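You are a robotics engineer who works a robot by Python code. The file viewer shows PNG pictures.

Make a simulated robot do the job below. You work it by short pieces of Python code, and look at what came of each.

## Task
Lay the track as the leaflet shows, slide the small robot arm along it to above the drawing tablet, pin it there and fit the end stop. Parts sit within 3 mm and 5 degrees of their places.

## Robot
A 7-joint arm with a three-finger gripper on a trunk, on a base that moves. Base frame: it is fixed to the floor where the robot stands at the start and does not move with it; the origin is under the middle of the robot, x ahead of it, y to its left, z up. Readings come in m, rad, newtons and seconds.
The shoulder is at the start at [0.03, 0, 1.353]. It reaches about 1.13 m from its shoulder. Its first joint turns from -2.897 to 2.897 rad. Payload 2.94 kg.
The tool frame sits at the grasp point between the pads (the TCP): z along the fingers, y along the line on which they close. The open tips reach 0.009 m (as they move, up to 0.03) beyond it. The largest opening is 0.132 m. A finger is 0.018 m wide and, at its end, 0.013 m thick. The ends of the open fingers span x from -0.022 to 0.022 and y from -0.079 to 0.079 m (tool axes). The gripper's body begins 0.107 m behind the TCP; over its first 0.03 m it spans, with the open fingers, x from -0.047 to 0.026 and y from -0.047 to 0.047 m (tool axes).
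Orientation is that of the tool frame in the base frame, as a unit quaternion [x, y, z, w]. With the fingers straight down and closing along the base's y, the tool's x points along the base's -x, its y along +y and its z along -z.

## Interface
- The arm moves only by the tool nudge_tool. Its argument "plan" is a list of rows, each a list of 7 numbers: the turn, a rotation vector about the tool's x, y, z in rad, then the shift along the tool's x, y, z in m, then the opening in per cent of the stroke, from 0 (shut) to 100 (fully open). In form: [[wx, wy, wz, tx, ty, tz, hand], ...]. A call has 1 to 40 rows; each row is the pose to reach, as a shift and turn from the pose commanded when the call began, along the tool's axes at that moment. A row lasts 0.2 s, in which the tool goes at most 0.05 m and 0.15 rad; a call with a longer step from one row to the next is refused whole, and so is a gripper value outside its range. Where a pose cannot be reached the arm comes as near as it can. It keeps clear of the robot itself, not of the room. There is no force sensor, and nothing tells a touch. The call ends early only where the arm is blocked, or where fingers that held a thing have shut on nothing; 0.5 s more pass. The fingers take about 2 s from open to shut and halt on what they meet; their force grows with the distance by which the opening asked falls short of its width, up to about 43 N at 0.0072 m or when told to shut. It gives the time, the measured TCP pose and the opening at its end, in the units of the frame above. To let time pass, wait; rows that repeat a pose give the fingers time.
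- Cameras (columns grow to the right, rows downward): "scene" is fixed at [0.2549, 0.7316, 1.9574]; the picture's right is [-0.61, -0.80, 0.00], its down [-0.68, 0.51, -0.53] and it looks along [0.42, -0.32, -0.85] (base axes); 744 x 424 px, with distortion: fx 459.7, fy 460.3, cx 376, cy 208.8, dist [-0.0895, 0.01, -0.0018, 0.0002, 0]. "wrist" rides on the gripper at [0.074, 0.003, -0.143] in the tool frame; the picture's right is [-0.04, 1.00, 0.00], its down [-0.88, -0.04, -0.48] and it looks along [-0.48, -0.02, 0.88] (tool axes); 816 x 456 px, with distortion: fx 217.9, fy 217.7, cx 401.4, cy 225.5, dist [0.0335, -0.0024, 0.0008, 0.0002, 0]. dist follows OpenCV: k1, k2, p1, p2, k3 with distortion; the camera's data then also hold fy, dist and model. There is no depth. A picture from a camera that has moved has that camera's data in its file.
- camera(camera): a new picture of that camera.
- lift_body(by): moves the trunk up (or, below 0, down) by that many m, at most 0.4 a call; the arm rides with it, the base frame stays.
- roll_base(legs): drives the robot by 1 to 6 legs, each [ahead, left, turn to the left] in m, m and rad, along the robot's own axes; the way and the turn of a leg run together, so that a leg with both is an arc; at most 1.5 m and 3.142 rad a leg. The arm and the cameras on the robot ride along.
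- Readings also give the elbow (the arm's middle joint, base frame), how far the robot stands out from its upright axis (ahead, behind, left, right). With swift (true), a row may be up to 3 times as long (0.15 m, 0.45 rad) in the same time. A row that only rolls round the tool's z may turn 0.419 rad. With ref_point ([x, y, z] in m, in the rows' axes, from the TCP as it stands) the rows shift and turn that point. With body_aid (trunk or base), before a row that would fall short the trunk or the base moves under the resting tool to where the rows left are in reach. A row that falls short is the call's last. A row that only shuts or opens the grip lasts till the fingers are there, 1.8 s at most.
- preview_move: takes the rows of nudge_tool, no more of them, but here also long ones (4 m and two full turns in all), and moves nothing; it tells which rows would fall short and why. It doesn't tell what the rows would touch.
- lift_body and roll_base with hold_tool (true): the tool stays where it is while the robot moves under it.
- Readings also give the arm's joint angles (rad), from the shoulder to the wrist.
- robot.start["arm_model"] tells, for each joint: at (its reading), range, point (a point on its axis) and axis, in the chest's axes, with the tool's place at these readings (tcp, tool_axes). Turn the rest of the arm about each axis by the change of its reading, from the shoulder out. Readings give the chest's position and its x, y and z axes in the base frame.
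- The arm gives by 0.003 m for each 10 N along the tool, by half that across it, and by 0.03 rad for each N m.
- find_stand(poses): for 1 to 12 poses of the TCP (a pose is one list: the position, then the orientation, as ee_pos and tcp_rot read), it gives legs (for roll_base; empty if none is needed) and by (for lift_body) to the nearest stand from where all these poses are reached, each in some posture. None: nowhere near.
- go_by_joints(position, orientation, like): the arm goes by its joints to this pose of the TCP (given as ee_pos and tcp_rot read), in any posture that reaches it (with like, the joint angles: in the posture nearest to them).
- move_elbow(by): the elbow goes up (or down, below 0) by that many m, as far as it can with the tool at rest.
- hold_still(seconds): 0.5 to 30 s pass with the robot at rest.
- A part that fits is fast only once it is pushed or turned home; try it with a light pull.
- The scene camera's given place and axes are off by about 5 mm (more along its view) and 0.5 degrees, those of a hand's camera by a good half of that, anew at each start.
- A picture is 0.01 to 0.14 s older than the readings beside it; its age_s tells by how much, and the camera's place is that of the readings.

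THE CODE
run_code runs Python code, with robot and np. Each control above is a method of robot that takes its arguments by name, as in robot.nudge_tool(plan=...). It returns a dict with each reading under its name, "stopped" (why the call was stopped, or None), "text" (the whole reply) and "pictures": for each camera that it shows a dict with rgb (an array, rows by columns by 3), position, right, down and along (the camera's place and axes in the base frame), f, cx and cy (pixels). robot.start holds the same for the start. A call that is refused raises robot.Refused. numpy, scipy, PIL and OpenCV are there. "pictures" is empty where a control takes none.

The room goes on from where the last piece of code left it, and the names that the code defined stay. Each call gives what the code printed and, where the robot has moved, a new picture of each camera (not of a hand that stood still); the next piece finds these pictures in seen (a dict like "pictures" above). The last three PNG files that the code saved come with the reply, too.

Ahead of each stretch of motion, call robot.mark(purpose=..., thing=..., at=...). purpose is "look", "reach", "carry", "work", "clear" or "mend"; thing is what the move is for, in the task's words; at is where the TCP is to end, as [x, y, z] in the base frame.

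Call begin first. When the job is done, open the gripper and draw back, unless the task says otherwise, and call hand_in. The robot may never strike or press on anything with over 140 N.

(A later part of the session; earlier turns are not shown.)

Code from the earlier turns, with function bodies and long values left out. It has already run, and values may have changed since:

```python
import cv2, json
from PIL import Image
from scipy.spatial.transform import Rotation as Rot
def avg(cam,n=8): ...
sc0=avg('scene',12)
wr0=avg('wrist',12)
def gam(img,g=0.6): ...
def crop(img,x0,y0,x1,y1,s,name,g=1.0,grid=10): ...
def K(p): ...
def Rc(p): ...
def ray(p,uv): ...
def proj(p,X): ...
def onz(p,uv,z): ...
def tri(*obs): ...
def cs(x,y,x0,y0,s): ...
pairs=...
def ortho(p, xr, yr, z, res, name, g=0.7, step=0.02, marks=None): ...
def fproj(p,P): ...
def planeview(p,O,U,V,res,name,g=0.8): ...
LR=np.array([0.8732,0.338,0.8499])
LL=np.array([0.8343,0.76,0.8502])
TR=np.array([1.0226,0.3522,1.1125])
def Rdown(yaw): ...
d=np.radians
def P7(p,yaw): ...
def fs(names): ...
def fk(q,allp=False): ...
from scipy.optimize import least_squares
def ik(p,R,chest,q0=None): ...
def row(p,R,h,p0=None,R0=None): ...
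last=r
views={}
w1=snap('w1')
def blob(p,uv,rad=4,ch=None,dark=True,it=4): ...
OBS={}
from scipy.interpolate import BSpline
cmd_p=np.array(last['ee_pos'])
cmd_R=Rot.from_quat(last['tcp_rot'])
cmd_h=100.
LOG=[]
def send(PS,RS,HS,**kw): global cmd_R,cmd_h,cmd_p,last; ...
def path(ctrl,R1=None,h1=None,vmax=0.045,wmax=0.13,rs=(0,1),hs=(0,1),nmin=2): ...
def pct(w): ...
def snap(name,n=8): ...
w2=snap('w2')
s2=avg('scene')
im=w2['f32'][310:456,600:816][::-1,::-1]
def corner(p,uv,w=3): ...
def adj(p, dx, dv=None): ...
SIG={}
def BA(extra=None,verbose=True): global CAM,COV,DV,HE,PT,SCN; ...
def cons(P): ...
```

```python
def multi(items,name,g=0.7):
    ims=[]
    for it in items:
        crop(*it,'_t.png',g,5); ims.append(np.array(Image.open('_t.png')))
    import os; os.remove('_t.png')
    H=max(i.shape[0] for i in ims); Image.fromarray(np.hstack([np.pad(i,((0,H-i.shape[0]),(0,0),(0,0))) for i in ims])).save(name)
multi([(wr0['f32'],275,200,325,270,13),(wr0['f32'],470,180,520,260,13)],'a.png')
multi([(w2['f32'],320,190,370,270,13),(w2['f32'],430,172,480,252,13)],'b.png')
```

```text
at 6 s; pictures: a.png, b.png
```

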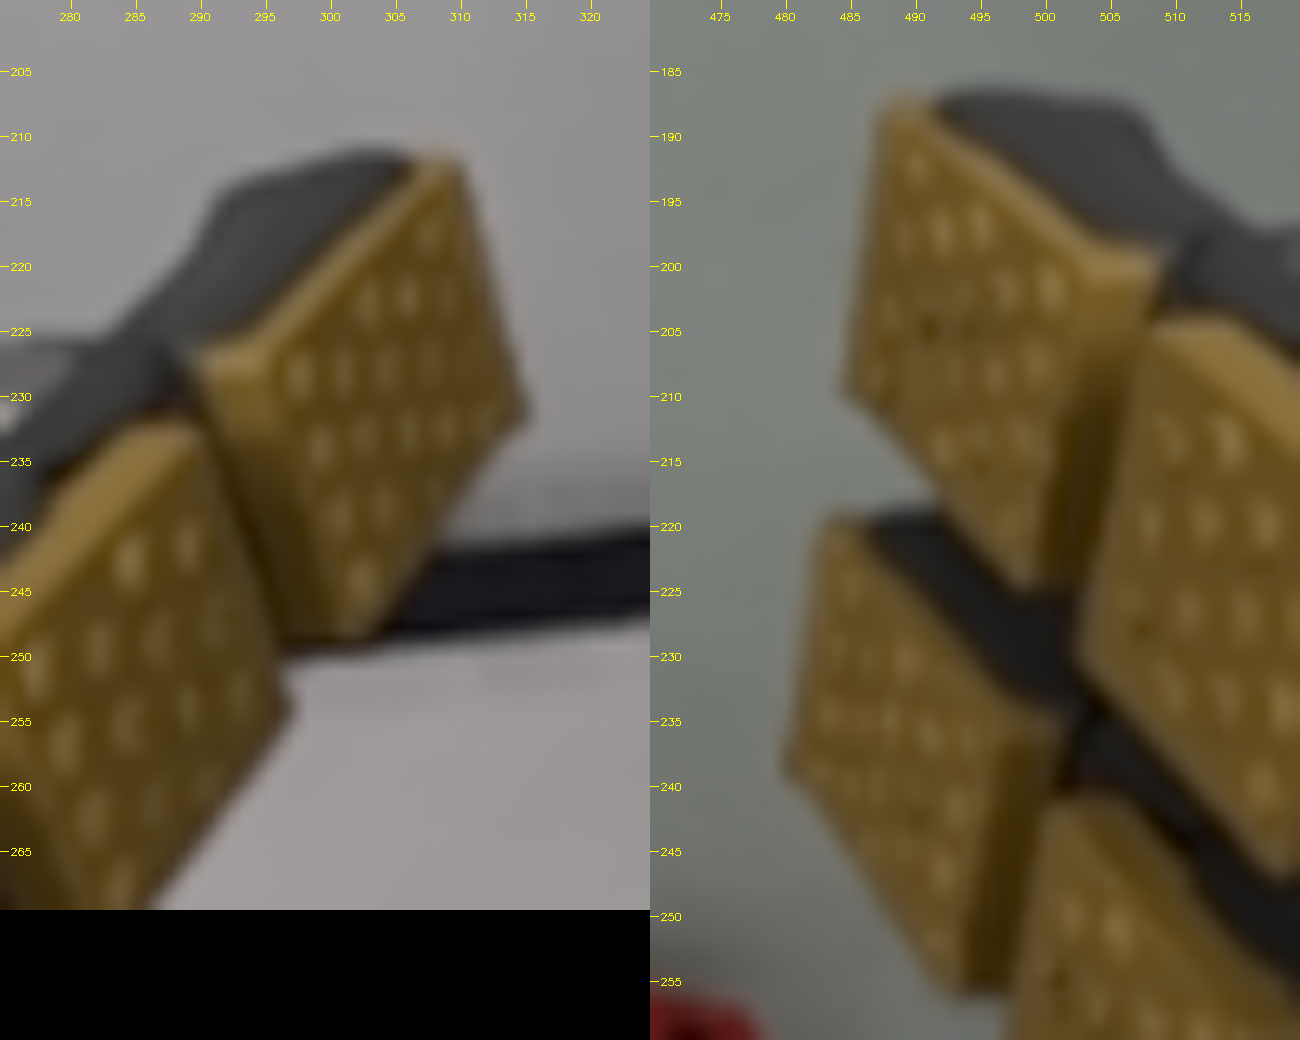

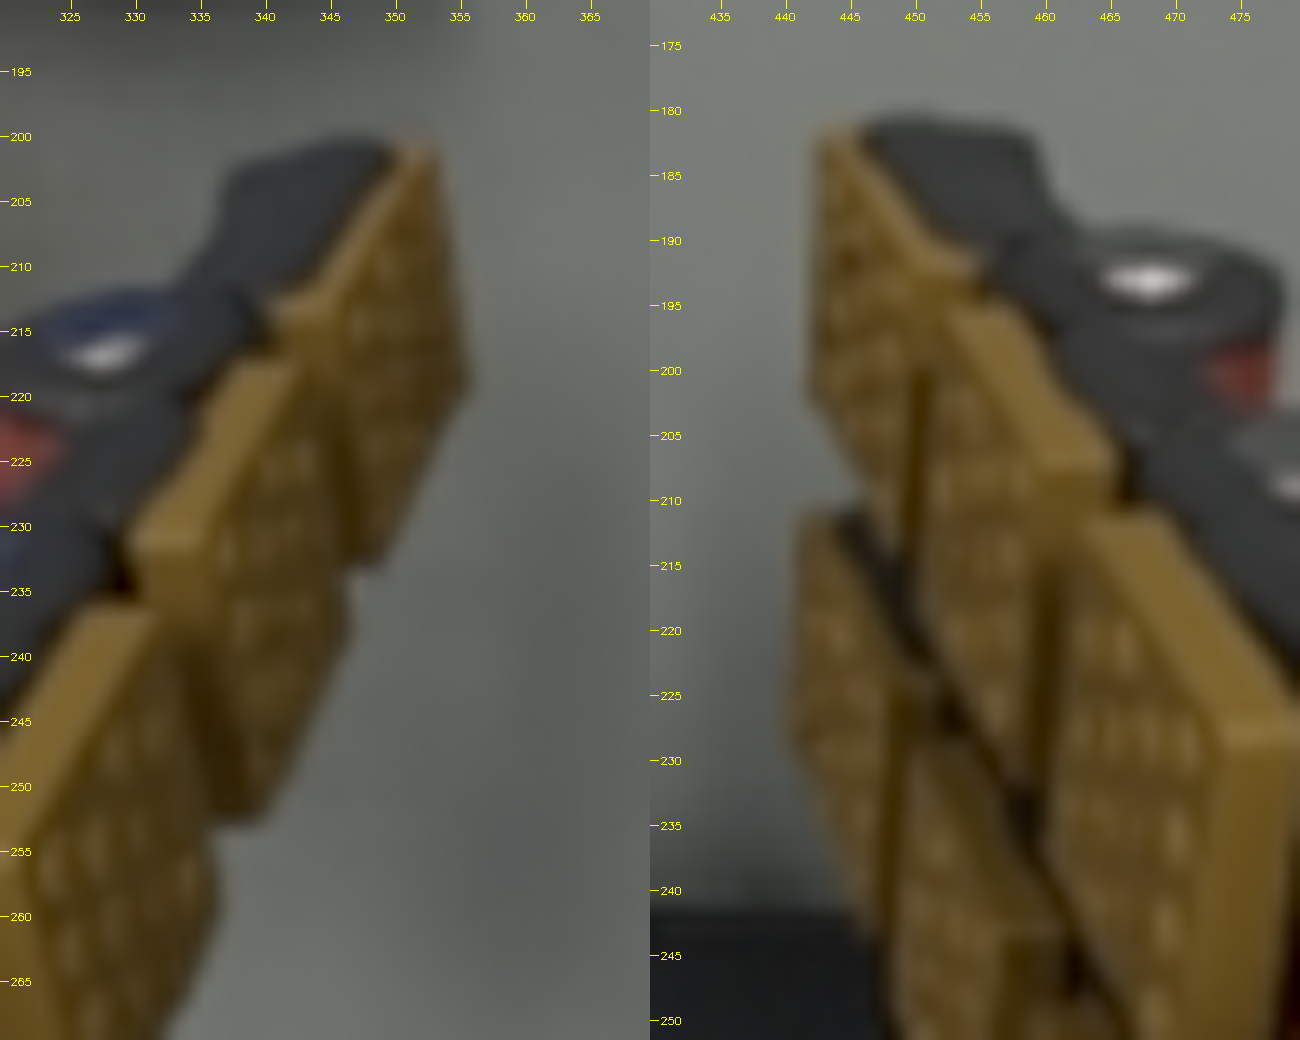

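```python
RcT=Rot.from_rotvec(np.mean([(Rot.from_quat(views[v]['q']).inv()*Rot.from_matrix(Rc(views[v]))).as_rotvec() for v in('w0','w1','w2')],0))
tcT=np.array([0.074,0.0033,-0.1427])
def toolcam(dx=None):
    q=dict(w2); q['position']=tcT; q['right'],q['down'],q['along']=RcT.as_matrix().T
    return adj(q,HE if dx is None else dx)
A0=[cs(462,155,275,200,13),cs(533,422,275,200,13),cs(880-650,100,470,180,13),cs(840-650,396,470,180,13),cs(822-650,515,470,180,13),cs(781-650,775,470,180,13),cs(268,352,275,200,13),cs(368,640,275,200,13),cs(1085-650,262,470,180,13),cs(945-650,995,470,180,13)]
A2=[cs(436,138,320,190,13),cs(474,390,320,190,13),cs(815-650,128,430,172,13),cs(805-650,400,430,172,13),cs(797-650,508,430,172,13),cs(787-650,748,430,172,13),cs(322,300,320,190,13),cs(382,570,320,190,13),cs(915-650,272,430,172,13),cs(865-650,945,430,172,13)]
def padpts(w,z,hw,L): return np.array([[hw,-w/2,z],[-hw,-w/2,z],[.013+hw,w/2,z],[.013-hw,w/2,z],[-.013+hw,w/2,z],[-.013-hw,w/2,z],[hw,-w/2,z-L],[-hw,-w/2,z-L],[.013+hw,w/2,z-L],[-.013-hw,w/2,z-L]])
def f(x):
    c=toolcam(x[:6])
    return np.r_[(fproj(c,padpts(.1321+x[9],.009,x[7],x[8]))-A0).ravel()/.4,(fproj(c,padpts(.0734+x[10],x[6],x[7],x[8]))-A2).ravel()/.4,(x[3:6]-HE[3:])/.002,x[:3]/.003,x[9:11]/.001,(x[9]-x[10])/.0004]
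s=least_squares(f,np.r_[HE,0.025,.009,.02,0,0],x_scale=1e-3); print((s.x*1e3).round(1),(np.sqrt(np.diag(np.linalg.inv(s.jac.T@s.jac)))*1e3).round(1),s.fun.round(1)); print(toolcam(s.x[:6])['position'])
```

```text
[ 2.6 -0.6 -1.6  1.5  2.8  1.8 27.6  9.  25.3  1.2  1.6] [0.4 0.3 0.7 1.9 1.9 1.  0.3 0.1 0.3 0.5 0.4] [-1.2 -1.5 -1.2 -2.   1.3 -0.5  0.4 -0.9  0.3 -0.1  0.9 -1.4  0.6  0.2 -1.1  1.  -2.2  0.6 -2.1  2.8 -1.3  0.4 -1.  -0.4  1.6 -0.1  1.  -0.6  1.4  0.5  1.2
 -0.3  3.9  1.1  1.8  1.5 -2.4 -1.3 -1.   0.4  0.7  0.6  0.8  0.9 -0.2 -0.5  1.2  1.6 -0.9]
[ 0.0752  0.006  -0.1438]
at 6 s; pictures: none, as the robot has not moved
```

```python
HEP=s.x[:6].copy(); HEP[3:]=0
import inspect
def BA(verbose=True,show=None):
    global CAM,PT,HE,SCN,DV,COV
    vs=sorted({v for v,k in OBS if v!='s0'}); ks=sorted({k for v,k in OBS})
    X0=[]
    for k in ks:
        o=[(views[v],uv) for (v,kk),uv in OBS.items() if kk==k]
        if k in PT: X0.append(PT[k]); continue
        X0.append(tri(*o)[0] if len(o)>1 else onz(o[0][0],o[0][1],0.87))
        if not 0.8<X0[-1][2]<1.2: X0[-1]=onz(o[0][0],o[0][1],0.87)
    x0=np.r_[SCN,HE,np.zeros(6*len(vs)),np.ravel(X0)]
    byv={v:([ks.index(k) for (vv,k) in OBS if vv==v],np.array([uv for (vv,k),uv in OBS.items() if vv==v]),np.array([SIG.get((vv,k),SIG.get(k,0.15)) for (vv,k) in OBS if vv==v])) for v in vs+['s0']}
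    def un(x):
        cams={'s0':adj(sc0,x[:6])}
        for i,v in enumerate(vs): cams[v]=adj(views[v],x[6:12],x[12+6*i:18+6*i])
        return cams,x[12+6*len(vs):].reshape(-1,3)
    def f(x):
        cams,X=un(x); r=[]
        for v,(ix,uv,sg) in byv.items(): r.append(((fproj(cams[v],X[ix])-uv)/sg[:,None]).ravel())
        r.append(x[:6]/[.003,.003,.006,.005,.005,.005]); r.append((x[6:12]-HEP)/[.0008,.0008,.001,.003,.003,.003])
        r.append((x[12:12+6*len(vs)].reshape(-1,6)/[.0005,.0005,.0005,.002,.002,.002]).ravel())
        r.append(np.array(cons(dict(zip(ks,X)))))
        return np.concatenate(r)
    s=least_squares(f,x0,x_scale=1e-3,loss='soft_l1',f_scale=2.,max_nfev=25)
    CAM,X=un(s.x); PT=dict(zip(ks,X)); SCN=s.x[:6]; HE=s.x[6:12]; DV={v:s.x[12+6*i:18+6*i] for i,v in enumerate(vs)}
    COV=np.linalg.pinv(s.jac.T@s.jac); sd=np.sqrt(np.diag(COV))
    print('cost',round(s.cost,1),'scene',(SCN*1e3).round(1),'HE',(HE*1e3).round(1),'sd',(sd[6:12]*1e3).round(1))
    if verbose:
        for v in vs: print(v,(DV[v]*1e3).round(1))
        for i,k in enumerate(ks):
            if show is None or any(k.startswith(a) for a in show): print(k,PT[k],(sd[12+6*len(vs)+3*i:][:3]*1e3).round(1),{v:(fproj(CAM[v],PT[k])[0]-uv).round(1).tolist() for (v,kk),uv in OBS.items() if kk==k})
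BA(show=['B','T','r'])
zt=PT['B1'][2]
def zat(c,uv,xy):
    dd=ray(c,uv);o=c['position'];t=((np.array(xy[:2])-o[:2])@dd[:2])/(dd[:2]@dd[:2]);return o+t*dd
c=CAM['w2']
cn=onz(c,[[258.6,55],[326.5,52.5],[348.3,182],[296.3,184.3]],zt); print(cn,np.linalg.norm(cn-np.roll(cn,1,0),axis=1))
multi([(w2['f32'],250,40,370,200,6),(w2['f32'],505,185,615,305,6)],'a.png',0.5)
for v in('w0','w1','w2'):
    p=views[v]; st=p['st']; a,B=fk(st['joint angles']); Rch=np.array(st['chest axes']).T
    print(v,'fk',Rch@a+st['chest position'],'ee',p['ee'],'fromcam',p['position']-Rc(p)@RcT.inv().apply(tcT))
```

```text
cost 5.9 scene [ 0.5  2.2  2.5 -1.9  1.1 -1.5] HE [ 2.6 -0.5 -1.7  0.1  1.3  0.2] sd [0.8 0.8 1.  1.9 2.  2. ]
w0 [-0.   0.2 -0.1 -0.   0.6 -0.3]
w1 [ 0.  -0.   0.4  0.8 -0.9  2.6]
w2 [ 0.  -0.1 -0.2 -0.3  0.3 -1.9]
B0 [ 0.6186 -0.091   0.8715] [1.1 1.1 1.3] {'s0': [-0.1, -0.0], 'w2': [-0.0, 0.0]}
B1 [ 0.6502 -0.0856  0.8715] [1.1 1.1 1.3] {'s0': [-0.0, -0.0], 'w2': [-0.0, -0.0]}
B2 [ 0.6817 -0.0801  0.8715] [1.1 1.1 1.3] {'s0': [-0.1, -0.0], 'w2': [-0.0, -0.0]}
T [0.5942 0.4734 0.8586] [1.5 1.7 1.6] {'s0': [0.0, -0.0], 'w0': [0.0, -0.0], 'w1': [0.0, 0.0]}
r0 [ 0.7664 -0.0951  0.885 ] [1.2 1.2 1.3] {'s0': [0.0, -0.0], 'w0': [0.1, -0.0], 'w1': [-0.0, 0.1]}
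r1 [ 0.7597 -0.1182  0.885 ] [1.2 1.2 1.3] {'s0': [0.1, -0.0], 'w0': [-0.0, -0.0], 'w1': [-0.0, 0.0], 'w2': [0.0, 0.0]}
[[ 0.606  -0.1179  0.8715]
 [ 0.5976 -0.0681  0.8715]
 [ 0.6948 -0.0519  0.8715]
 [ 0.7034 -0.1018  0.8715]] [0.0987 0.0505 0.0985 0.0506]
w0 fk [ 0.4493 -0.2812  1.2024] ee [ 0.4555 -0.2833  1.1997] fromcam [ 0.4562 -0.2834  1.1993]
w1 fk [ 0.6531 -0.0453  1.2031] ee [ 0.6569 -0.0479  1.2003] fromcam [ 0.6568 -0.047   1.1982]
w2 fk [ 0.6973 -0.0026  0.9383] ee [ 0.7014 -0.0027  0.9355] fromcam [ 0.7009 -0.0018  0.9346]
at 6 s; pictures: a.png
```

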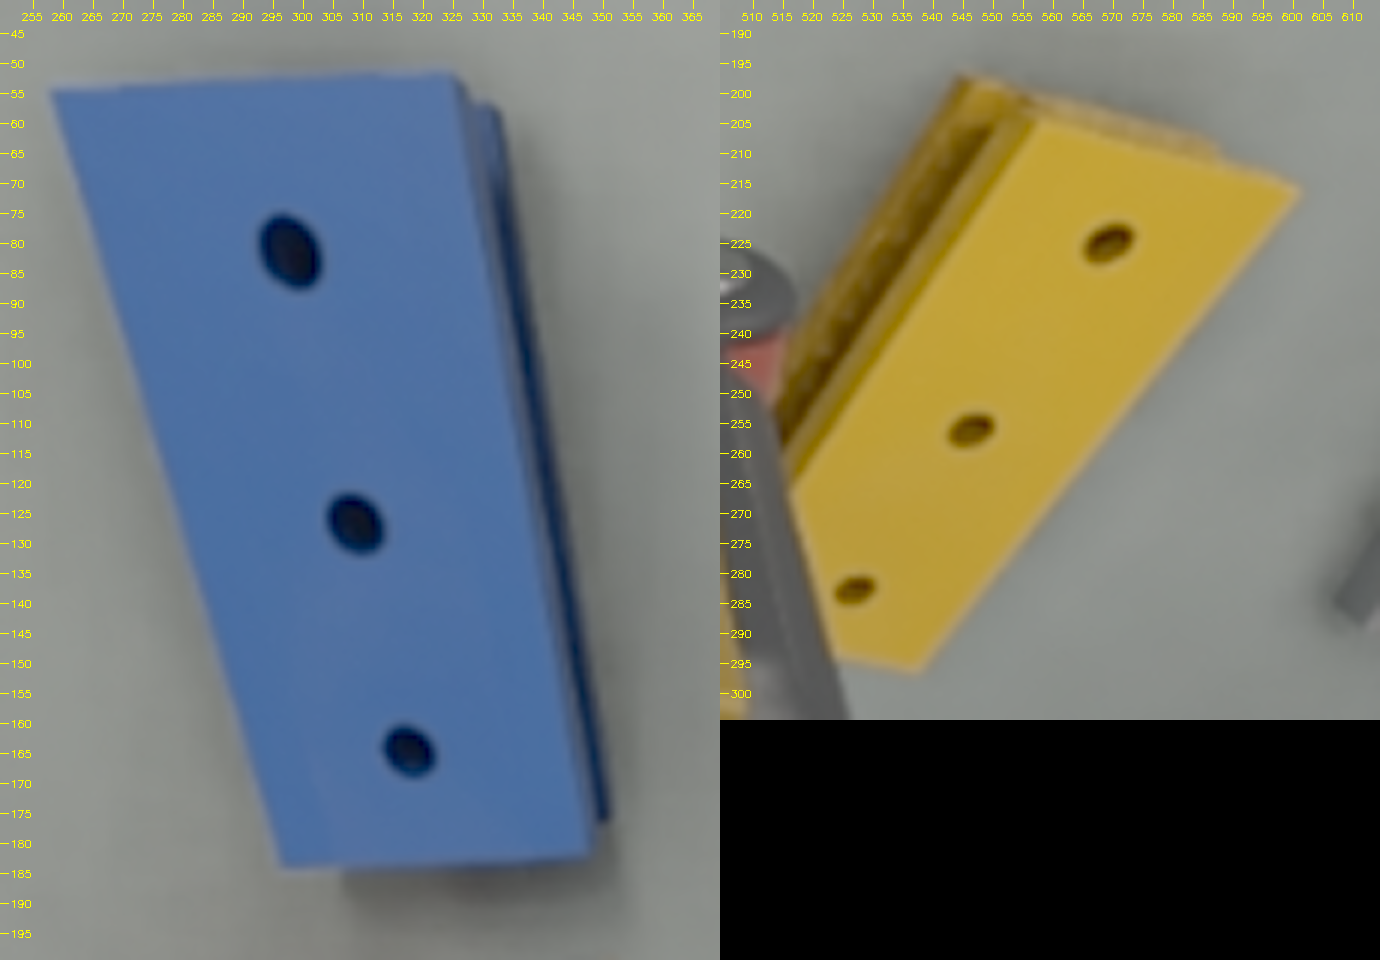

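```python
c=CAM['w2']
yt=onz(c,[557.3,203.5],zt); print('yel top corner',yt,'bottom',zat(c,[544.3,196.3],yt))
bt=onz(c,[324.8,51.5],zt); print('blue top',bt,zat(c,[332.8,56.5],bt))
bt=onz(c,[346,182.5],zt); print('blue top',bt,zat(c,[351.5,176.5],bt))
for z in (0.852,0.854,0.856):
    a=onz(c,[650,230.7],z);b=onz(c,[612,289.3],z);print(z,a,b,np.linalg.norm(a-b),zat(c,[643,227.7],a),zat(c,[606.5,285.5],b))
print(tri((CAM['w2'],[650,230.7]),(CAM['w1'],[552.3,168.5]),(CAM['w0'],pairs['plateRnear'][1]),(CAM['s0'],pairs['plateRnear'][0])))
print(tri((CAM['w2'],[655.3,238.7]),(CAM['w1'],[556.3,172]),(CAM['s0'],cs(268,920,360,90,7))))
print(tri((CAM['w2'],[622.8,285.8]),(CAM['w1'],[550.5,201.8]),(CAM['s0'],cs(140,803,360,90,7))))
print(tri((CAM['w0'],pairs['tablecorner'][1]),(CAM['w1'],[313,64.5]),(CAM['s0'],cs(533,146,440,150,4))))
ortho(c,(0.58,0.72),(-0.13,-0.03),zt,0.00015,'a.png',0.5,0.01);
```

```text
yel top corner [0.6922 0.158  0.8715] bottom [0.6927 0.1579 0.8497]
blue top [ 0.5972 -0.0693  0.8715] [ 0.5967 -0.069   0.8508]
blue top [ 0.6956 -0.0541  0.8715] [ 0.6961 -0.0535  0.8482]
0.852 [0.7186 0.2916 0.852 ] [0.8092 0.3007 0.852 ] 0.09108688697143481 [0.7189 0.2915 0.8443] [0.8099 0.3003 0.8442]
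0.854 [0.7177 0.2889 0.854 ] [0.8076 0.2979 0.854 ] 0.09028339446199089 [0.718  0.2889 0.8463] [0.8082 0.2975 0.8463]
0.856 [0.7169 0.2863 0.856 ] [0.806  0.2952 0.856 ] 0.08947990195254683 [0.7172 0.2862 0.8484] [0.8066 0.2948 0.8484]
(array([0.7178, 0.2864, 0.8545]), [array([-1.8,  0. ]), array([-0.6,  0.4]), array([1.3, 0.4]), array([0.3, 0.6])])
(array([0.7246, 0.2955, 0.8585]), [array([ 0.4, -0.2]), array([-0.1,  0.2]), array([0., 0.])])
(array([0.7967, 0.3029, 0.8584]), [array([0.7, 0.2]), array([-0.4,  0.7]), array([0.3, 0.5])])
(array([ 0.5075, -0.1998,  0.8435]), [array([0.2, 0.4]), array([-1. , -0.5]), array([-0.3,  0.4])])
at 6 s; pictures: a.png
```

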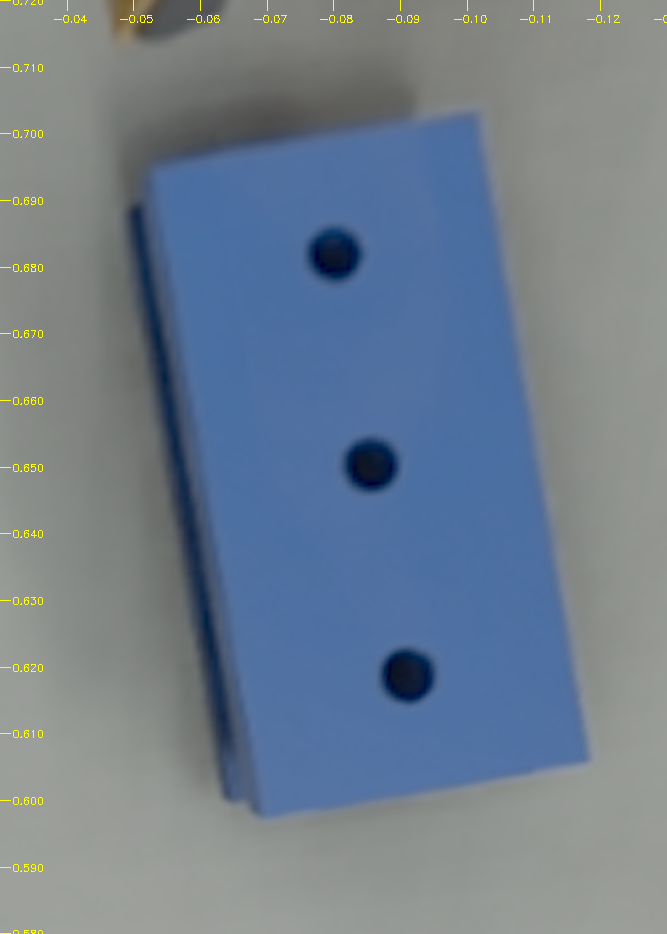

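```python
off=np.array([-0.002,0.0011,0.0])
g=np.array([0.6502,-0.0856,0.8825])
robot.mark(purpose='reach',thing='blue track piece',at=g.tolist())
t=g-off
send(*path([[t[0],t[1],0.935],[t[0],t[1],0.90],t],Rdown(d(9.9)),vmax=0.03))
w3=snap('w3')
c=adj(w3,HE)
for k in('B0','B1','B2'):
    OBS[('w3',k)]=blob(w3,proj(c,PT[k]),7.5); print(k,OBS[('w3',k)]-proj(c,PT[k]),onz(c,OBS[('w3',k)],zt))
crop(w3['f32'],280,110,540,340,5,'a.png',0.7)
```

```text
t 7.7 stopped None cmd [ 0.6522 -0.0867  0.8825] ee [0.6509, -0.0853, 0.8839] err mm [-1.3  1.4  1.4] rot mrad [-0.2  2.  -0.5] w 0.0734 trunk [-0.416, 0.124]
cam in ee [ 0.075   0.0035 -0.1417] [-0.3863 -0.3997  1.5779] in cmd [ 0.0758  0.0051 -0.1432] [-0.3847 -0.3982  1.5788]
B0 [0.0601 0.3073] [ 0.6189 -0.091   0.8715]
B1 [-0.0233  0.4182] [ 0.6505 -0.0856  0.8715]
B2 [-0.0888  0.5292] [ 0.6823 -0.0801  0.8715]
at 8 s; pictures: scene, wrist, a.png
```

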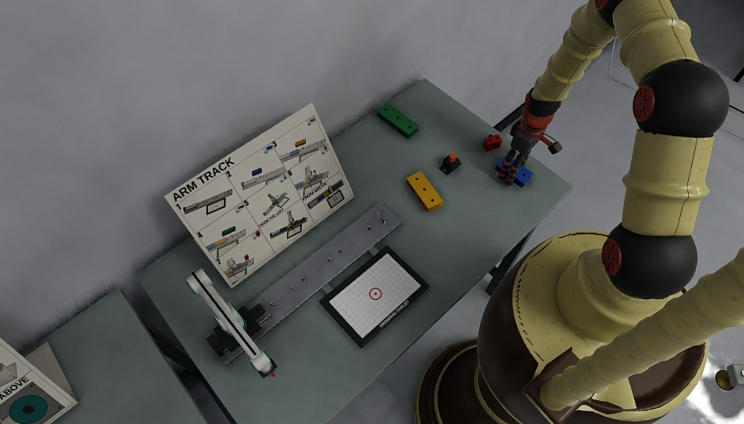

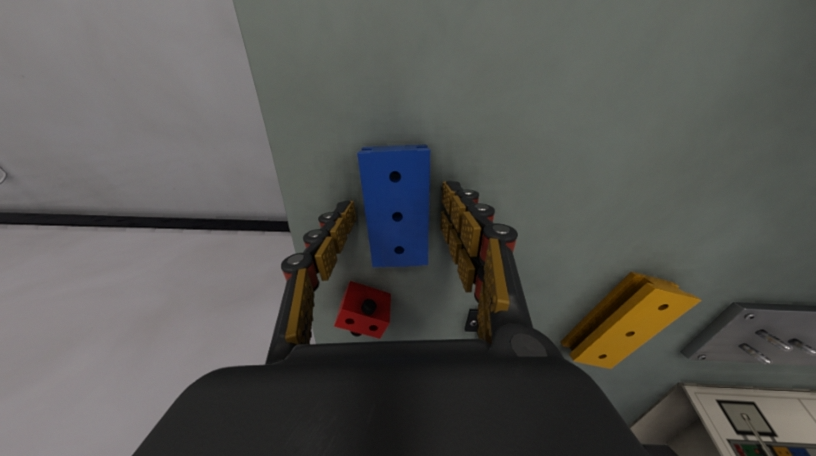

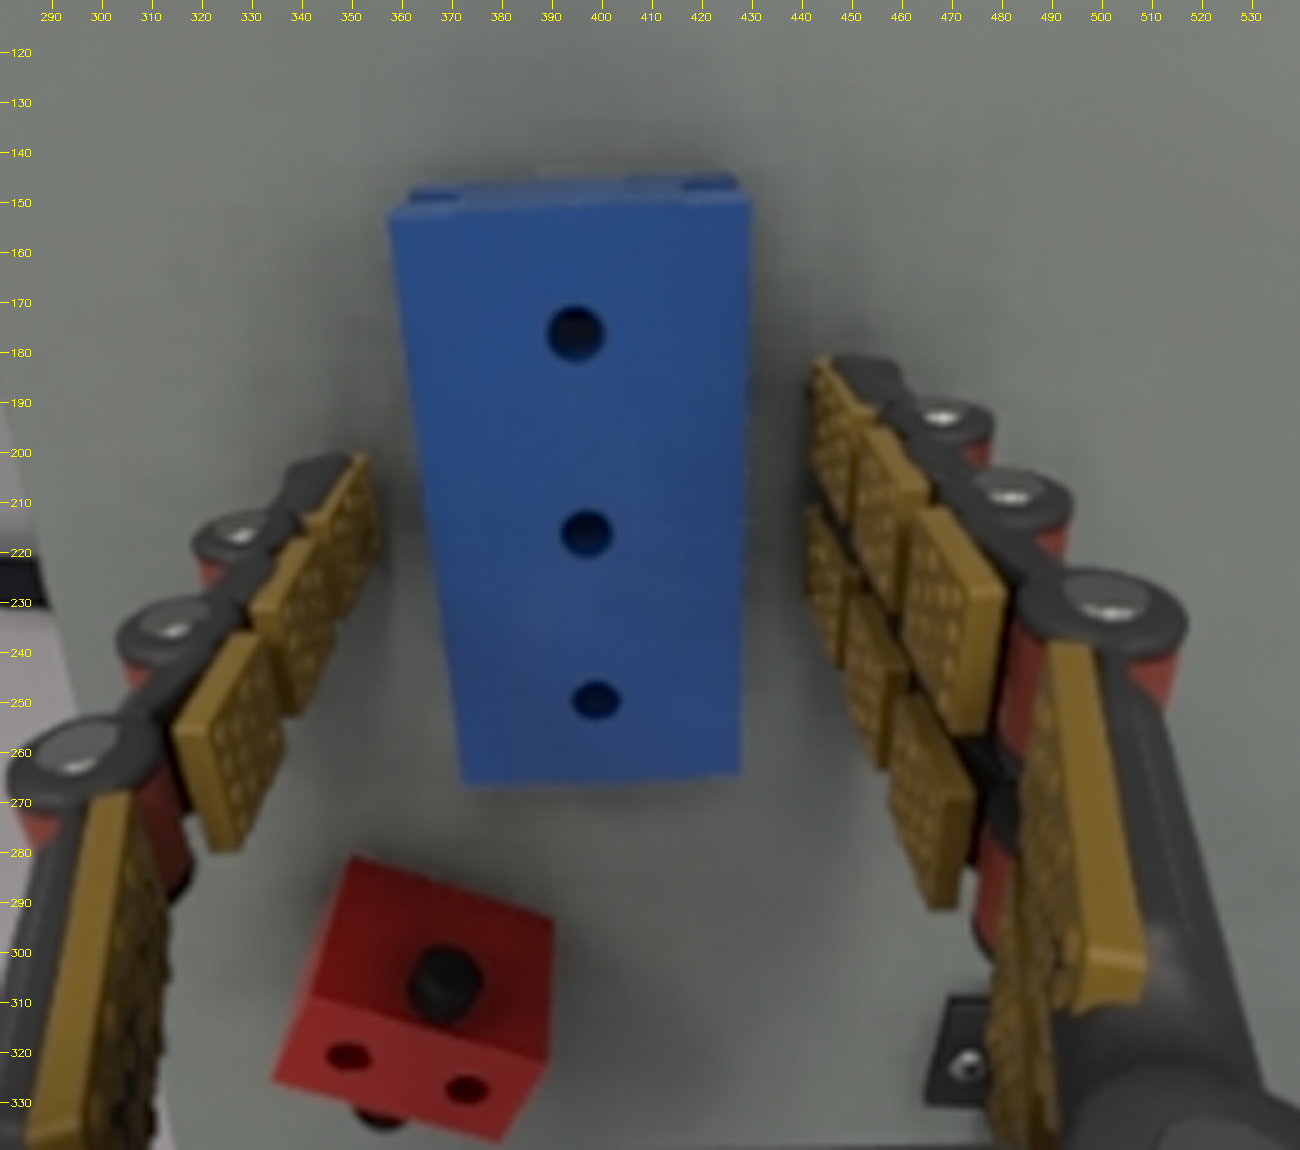

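```python
for k,rad,ch in(('r0',5.5,[1,0,0]),('r1',5.5,[1,0,0]),('y0',6.5,None),('y1',6,None),('y2',5.5,None)):
    OBS[('w3',k)]=blob(w3,proj(c,PT[k]),rad,ch=ch); print(k,OBS[('w3',k)]-proj(c,PT[k]))
send([cmd_p],[cmd_R],[pct(0.036)])
w4=snap('w4')
def ellipse(p,uv,rad,ch=None):
    # sub-pixel rim of a dark hole -> ellipse centre
    from scipy.ndimage import map_coordinates
    im=p['f32'].sum(2) if ch is None else p['f32']@np.array(ch,float); c=np.array(uv,float)
    for _ in range(3):
        E=[]
        for a in np.linspace(0,2*np.pi,36,endpoint=False):
            rr=np.linspace(0,rad,80); v=map_coordinates(im,[c[1]+rr*np.sin(a),c[0]+rr*np.cos(a)],order=3,prefilter=False); g=np.gradient(v); i=np.argmax(g)
            m=(abs(rr-rr[i])<1.2); w=np.clip(g-.5*g[i],0,None)*m; r0=(w*rr).sum()/w.sum(); E.append(c+r0*np.array([np.cos(a),np.sin(a)]))
        e=cv2.fitEllipse(np.array(E,np.float32)); c=np.array(e[0])
    return c,np.array(E)
def held(p,half,guess):
    tc=toolcam(); uv=np.array([ellipse(p,blob(p,g,7.5),8.5)[0] for g in guess])
    def f(x):
        u=np.array([np.cos(x[3])*np.cos(x[4]),np.sin(x[3])*np.cos(x[4]),np.sin(x[4])]); return np.r_[(fproj(tc,[x[:3]+half*u,x[:3],x[:3]-half*u])-uv).ravel()/.1,x[4]/.005]
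    s=least_squares(f,[0,0,0.011,0,0],x_scale=1e-3); print('held: centre mm',(s.x[:3]*1e3).round(2),'yaw,pitch deg',np.degrees(s.x[3:]).round(2),'res',s.fun.round(1),uv.round(2).tolist()); return s.x,uv
G=[OBS[('w3',k)] for k in('B0','B1','B2')]
held(w3,.032,G); hb,G=held(w4,.032,G)
crop(w4['f32'],280,110,540,340,5,'a.png',0.7)
```

```text
r0 [0.0338 0.942 ]
r1 [0.1988 0.8322]
y0 [-0.0057  0.3618]
y1 [-0.0936  0.3926]
y2 [-0.0527  0.315 ]
t 9.1 stopped None cmd [ 0.6522 -0.0867  0.8825] ee [0.6501, -0.0857, 0.8846] err mm [-2.1  1.   2.1] rot mrad [-0.2  2.  -0.5] w 0.0491 trunk [-0.416, 0.124]
cam in ee [ 0.0742  0.0034 -0.1415] [-0.3861 -0.3996  1.5777] in cmd [ 0.0758  0.0048 -0.1437] [-0.3845 -0.3981  1.5785]
held: centre mm [-0.   -0.73 11.17] yaw,pitch deg [ 0.1  -0.06] res [ 0.1  0.2 -0.1 -0.5  0.1  0.3 -0.2] [[394.62, 176.34], [396.9, 216.33], [398.77, 249.65]]
held: centre mm [-0.15 -0.37 11.76] yaw,pitch deg [ 0.05 -0.06] res [-0.1  0.2  0.2 -0.5 -0.1  0.3 -0.2] [[395.12, 176.3], [397.35, 216.16], [399.25, 249.39]]
at 9 s; pictures: scene, wrist, a.png
```

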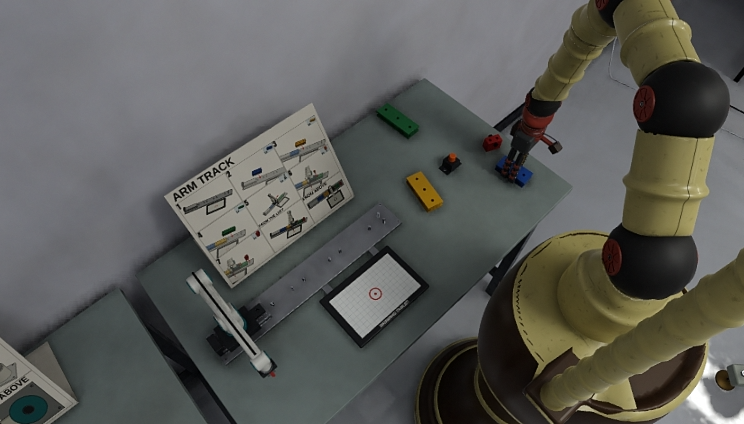

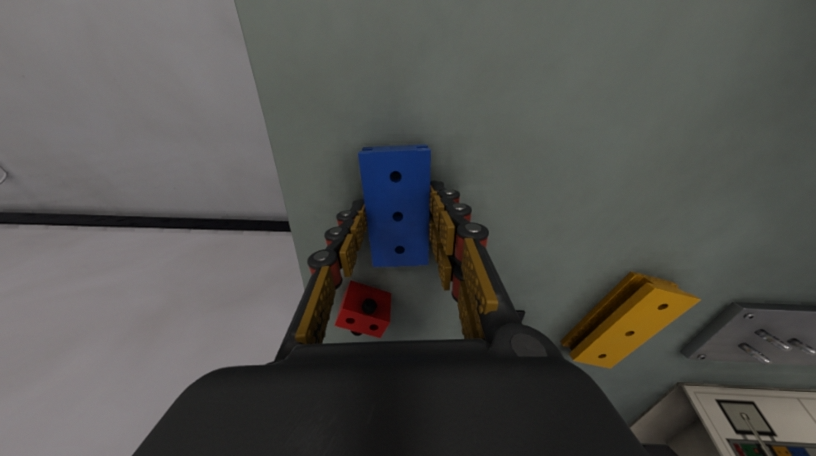

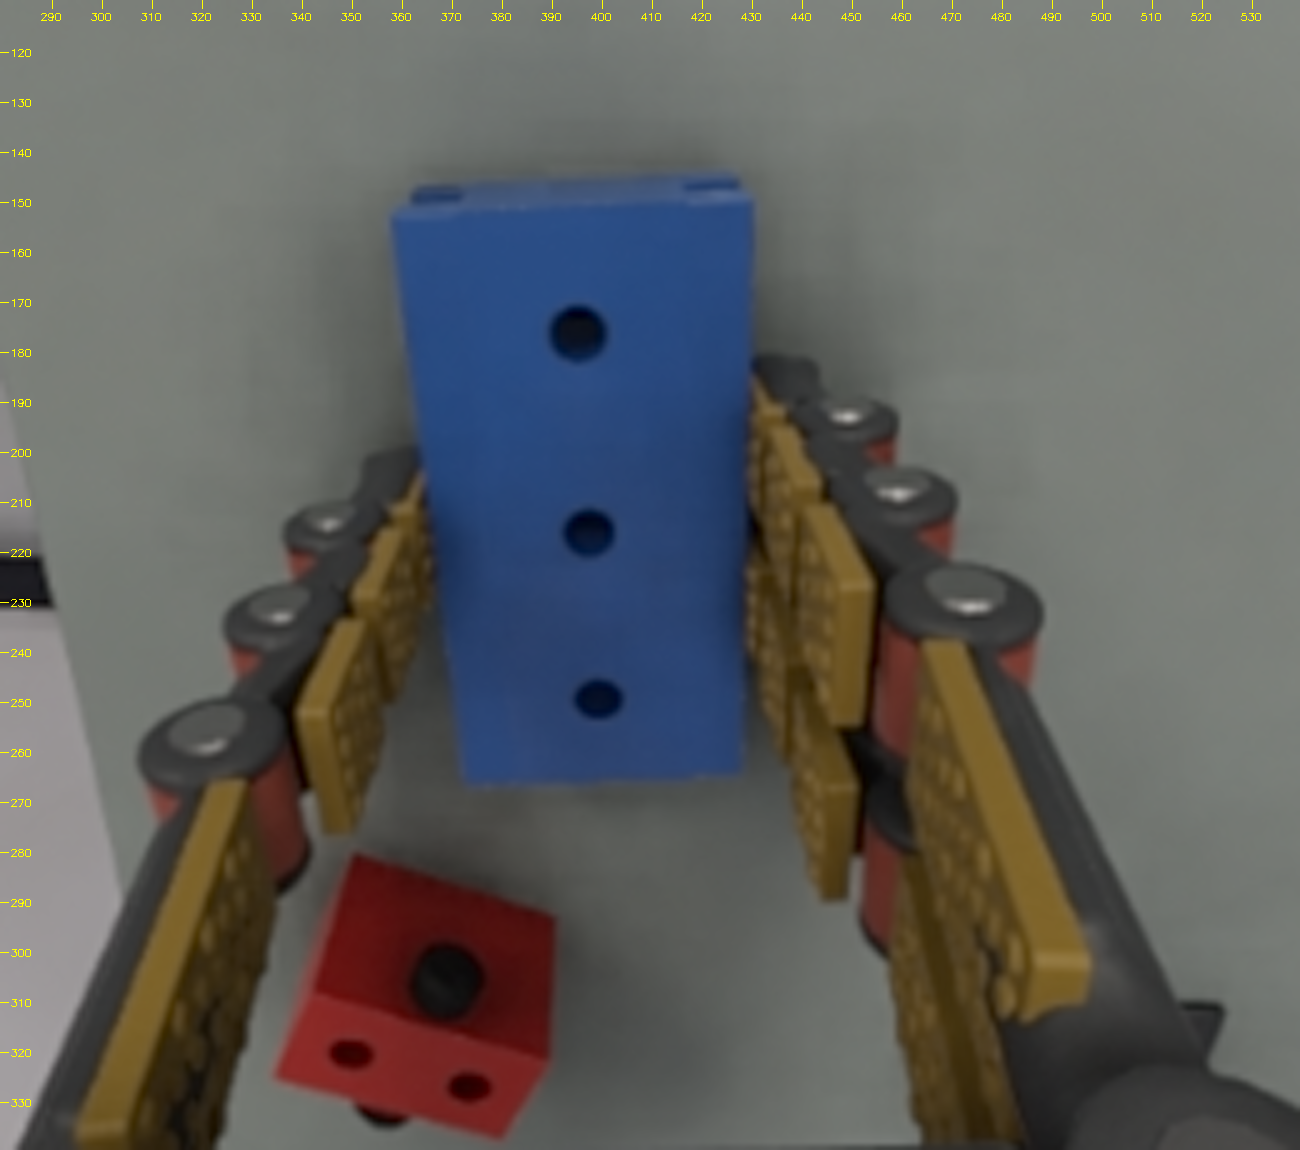

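```python
RT=Rdown(d(95.16))
robot.mark(purpose='carry',thing='blue track piece',at=[0.7278,0.664,0.89])
send(*path([[cmd_p[0],cmd_p[1],0.975],[0.70,0.2,0.985],[0.7426,0.50,0.96]],RT,rs=(0.08,0.95)))
w5=snap('w5'); s5=avg('scene')
hb,G=held(w5,.032,G)
crop(w5['f32'],300,230,500,350,7,'a.png',0.7)
crop(w5['f32'],300,0,500,150,7,'b.png',0.7)
```

```text
t 14.5 stopped None cmd [0.7426 0.5    0.96  ] ee [0.7422, 0.5015, 0.96] err mm [-0.4  1.5  0. ] rot mrad [-1.3 -1.5 -6.6] w 0.0491 trunk [-0.416, 0.124]
cam in ee [ 0.0739  0.004  -0.1433] [-0.3802 -0.3966  1.5768] in cmd [ 0.0722  0.0049 -0.1434] [-0.377  -0.3981  1.5831]
held: centre mm [-1.47 -0.51 14.08] yaw,pitch deg [-0.08  0.2 ] res [ 0.2 -0.8 -0.4  2.   0.2 -1.2  0.7] [[395.01, 177.26], [397.36, 216.12], [399.24, 249.36]]
at 14 s; pictures: scene, wrist, a.png, b.png
```

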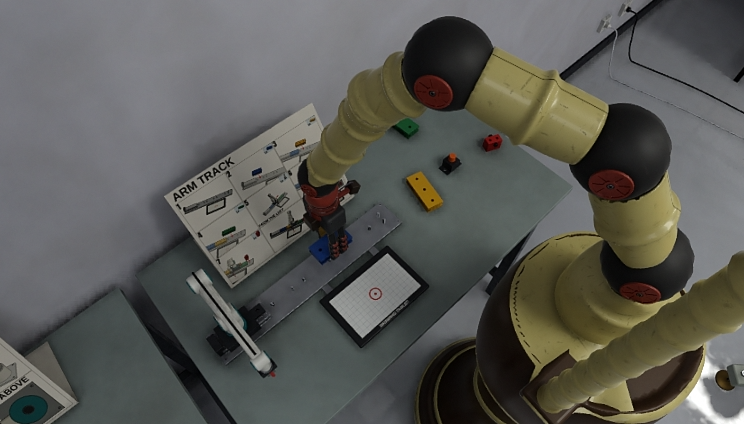

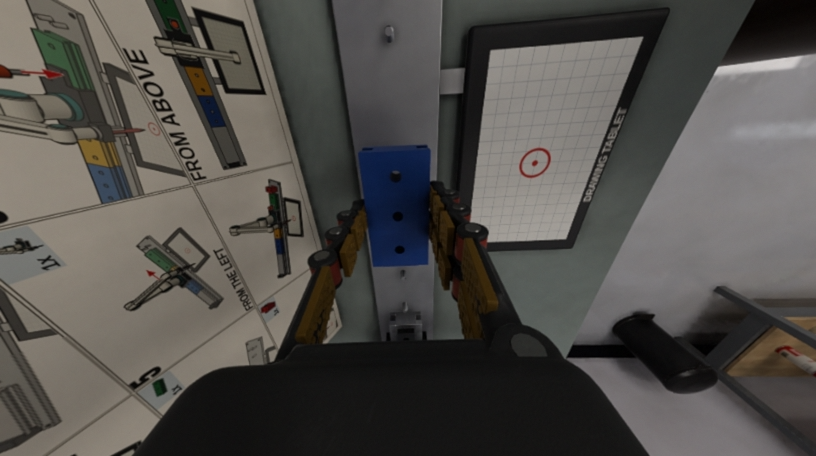

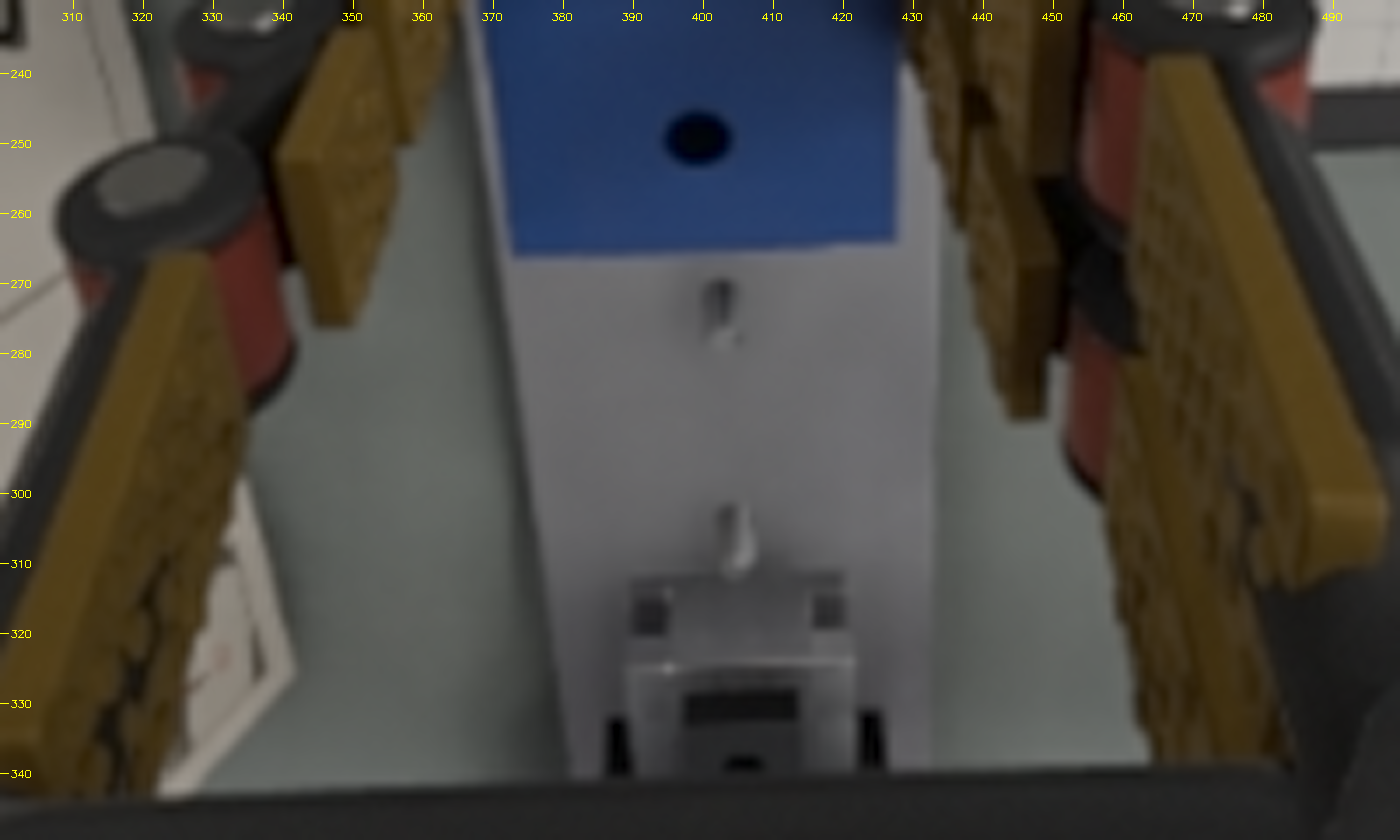

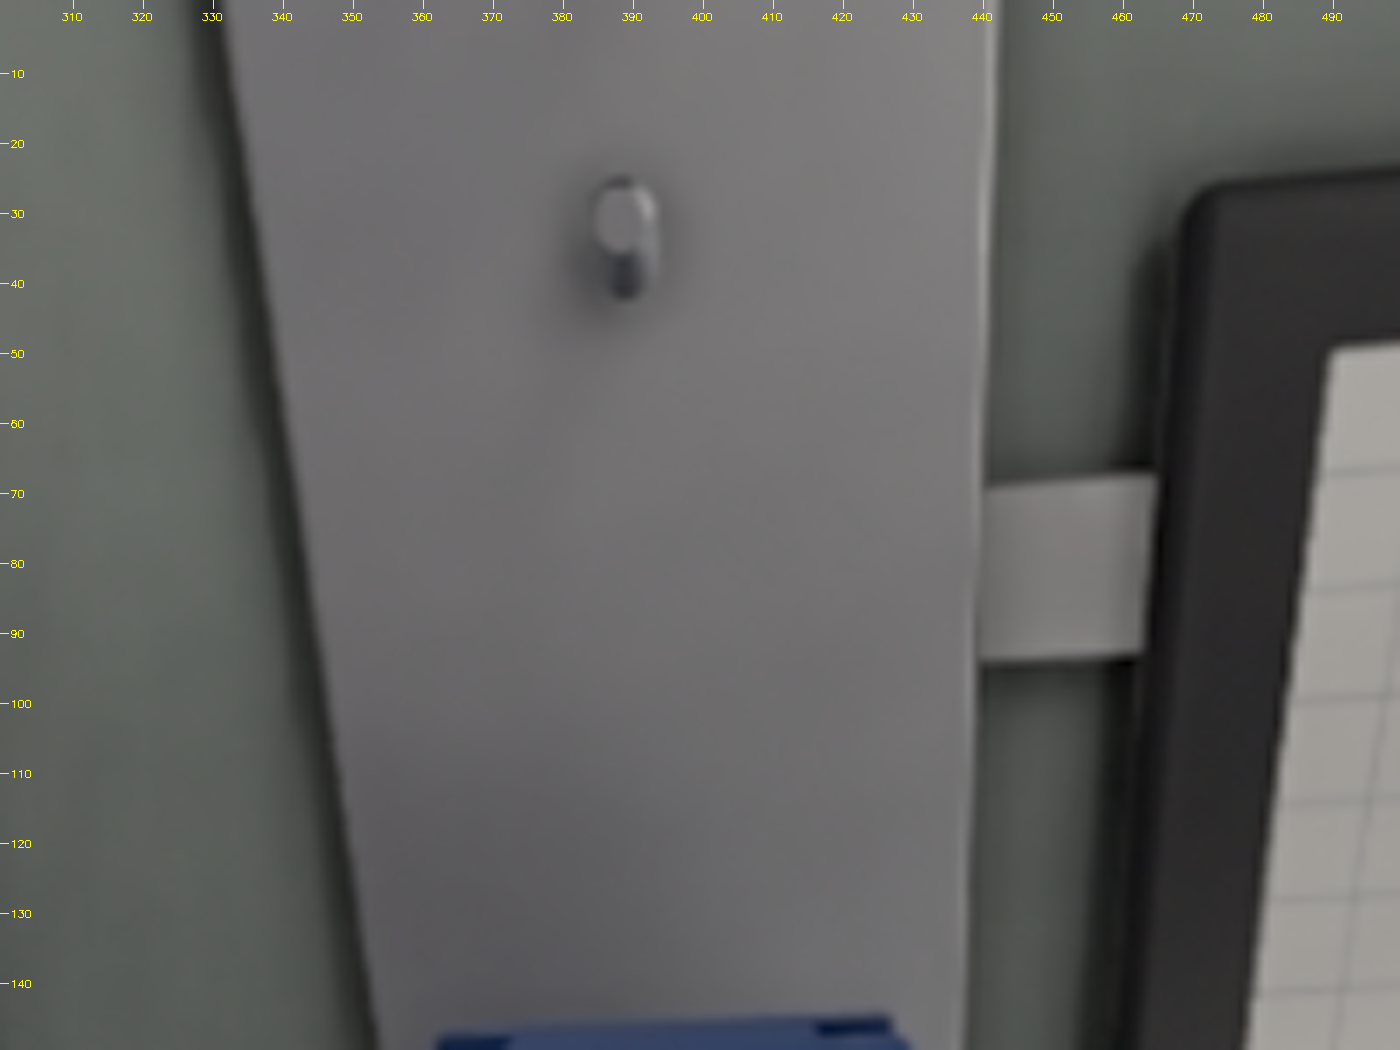

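```python
c=adj(w5,HE)
OBS[('w5','T')]=blob(w5,proj(c,PT['T']),4.5,ch=[0,1,1]); print(OBS[('w5','T')]-proj(c,PT['T']))
for k in('tabR_far','tabR_near'): OBS[('w5',k)]=corner(w5,proj(c,PT[k])); print(OBS[('w5',k)]-proj(c,PT[k]))
X=PT['tabL_far']+PT['tabR_near']-PT['tabR_far']; SIG['tabL_near']=0.4
for v,cc in(('w5',c),('w1',CAM['w1']),('s0',CAM['s0'])): OBS[(v,'tabL_near')]=corner(views[v],proj(cc,X))
cons0=cons
def cons(P):
    r=cons0(P)
    for c,L in(('B',.064),('y',.084),('g',.104)): r.append((np.linalg.norm(P[c+'0']-P[c+'2'])-L)/1e-4)
    return r
BA(show=['B','T','r','tab','y','g'])
planeview(CAM['w5'],LL+TR-LR+[0,0,.005],LR-LL,LR-TR,0.0003,'a.png');
ortho(CAM['w5'],(0.66,0.82),(0.33,0.76),0.857,0.0003,'b.png',0.6,0.01);
ortho(CAM['s0'],(0.66,0.82),(0.33,0.76),0.857,0.0003,'c.png',0.6,0.01);
```

```text
[0.2064 0.1651]
[0.0769 0.0475]
[ 1.0274 -0.0257]
cost 8.2 scene [ 0.4  1.9  2.6 -2.2  1.3 -1.5] HE [ 2.6 -0.5 -1.7  0.3  2.   0.1] sd [0.6 0.7 0.9 1.4 1.5 1.7]
w0 [ 0.1  0.4 -0.2 -0.2  0.4 -0.5]
w1 [ 0.  -0.1  0.4  0.9 -1.   2.3]
w2 [ 0.  -0.1  0.  -0.5  0.5 -2.2]
w3 [-0.1 -0.1 -0.1  0.7  0.6  0.2]
w5 [-0.   0.  -0.1  0.4 -0.2  0.5]
B0 [ 0.6186 -0.0909  0.8718] [0.8 0.7 1.1] {'s0': [-0.1, -0.0], 'w2': [0.0, -0.0], 'w3': [-0.0, 0.1]}
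B1 [ 0.6501 -0.0854  0.8718] [0.8 0.7 1.1] {'s0': [-0.0, -0.0], 'w2': [-0.0, -0.0], 'w3': [0.0, 0.0]}
B2 [ 0.6816 -0.08    0.8718] [0.8 0.7 1.1] {'s0': [-0.1, -0.0], 'w2': [-0.1, -0.0], 'w3': [0.0, -0.1]}
T [0.5941 0.4735 0.8592] [0.8 0.7 1.2] {'s0': [0.0, -0.0], 'w0': [-0.0, -0.0], 'w1': [0.0, 0.0], 'w5': [0.0, 0.0]}
g0 [0.9629 0.0587 0.8718] [0.9 1.1 1.1] {'s0': [0.0, -0.0], 'w1': [0.0, -0.0], 'w0': [-0.0, -0.0]}
g1 [1.0144 0.0657 0.8718] [0.9 1.1 1.1] {'s0': [-0.1, 0.1], 'w1': [0.0, 0.0]}
g2 [1.0659 0.0727 0.8718] [0.9 1.3 1.1] {'s0': [0.0, -0.1], 'w1': [0.0, -0.0]}
r0 [ 0.7662 -0.0947  0.8857] [0.8 0.8 1.1] {'s0': [0.1, -0.0], 'w0': [0.1, 0.0], 'w1': [-0.0, 0.1], 'w3': [0.0, -0.0]}
r1 [ 0.7593 -0.1177  0.8857] [0.8 0.8 1.1] {'s0': [0.1, -0.0], 'w0': [0.0, -0.0], 'w1': [0.0, -0.0], 'w2': [0.1, 0.1], 'w3': [-0.1, -0.0]}
tabL_far [0.6475 0.5795 0.8592] [1.  1.1 1.2] {'s0': [-0.1, 0.0], 'w0': [-0.1, 0.0], 'w1': [0.1, -0.1]}
tabL_near [0.5227 0.5677 0.8592] [0.9 0.9 1.2] {'w5': [0.1, -0.0], 'w1': [0.1, 0.1], 's0': [-0.1, -0.0]}
tabR_far [0.6657 0.3793 0.8592] [0.7 0.8 1.2] {'s0': [-0.1, 0.2], 'w0': [-0.1, 0.2], 'w1': [-0.0, -0.0], 'w5': [0.1, -0.0]}
tabR_near [0.5408 0.3678 0.8592] [0.8 0.7 1.2] {'s0': [0.1, -0.0], 'w0': [0.0, 0.1], 'w1': [0.0, -0.3], 'w5': [-0.1, -0.1]}
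y0 [0.714  0.1815 0.8718] [0.7 0.7 1.1] {'s0': [-0.0, 0.0], 'w1': [-0.0, -0.0], 'w2': [0.0, 0.1], 'w3': [-0.0, 0.0]}
y1 [0.7556 0.1754 0.8718] [0.7 0.8 1.1] {'s0': [0.1, 0.1], 'w2': [-0.0, -0.0], 'w3': [0.1, -0.0]}
y2 [0.7972 0.1692 0.8718] [0.7 0.8 1.1] {'s0': [-0.0, -0.0], 'w2': [-0.0, -0.0], 'w3': [0.0, 0.0]}
at 14 s; pictures: a.png, b.png, c.png
```

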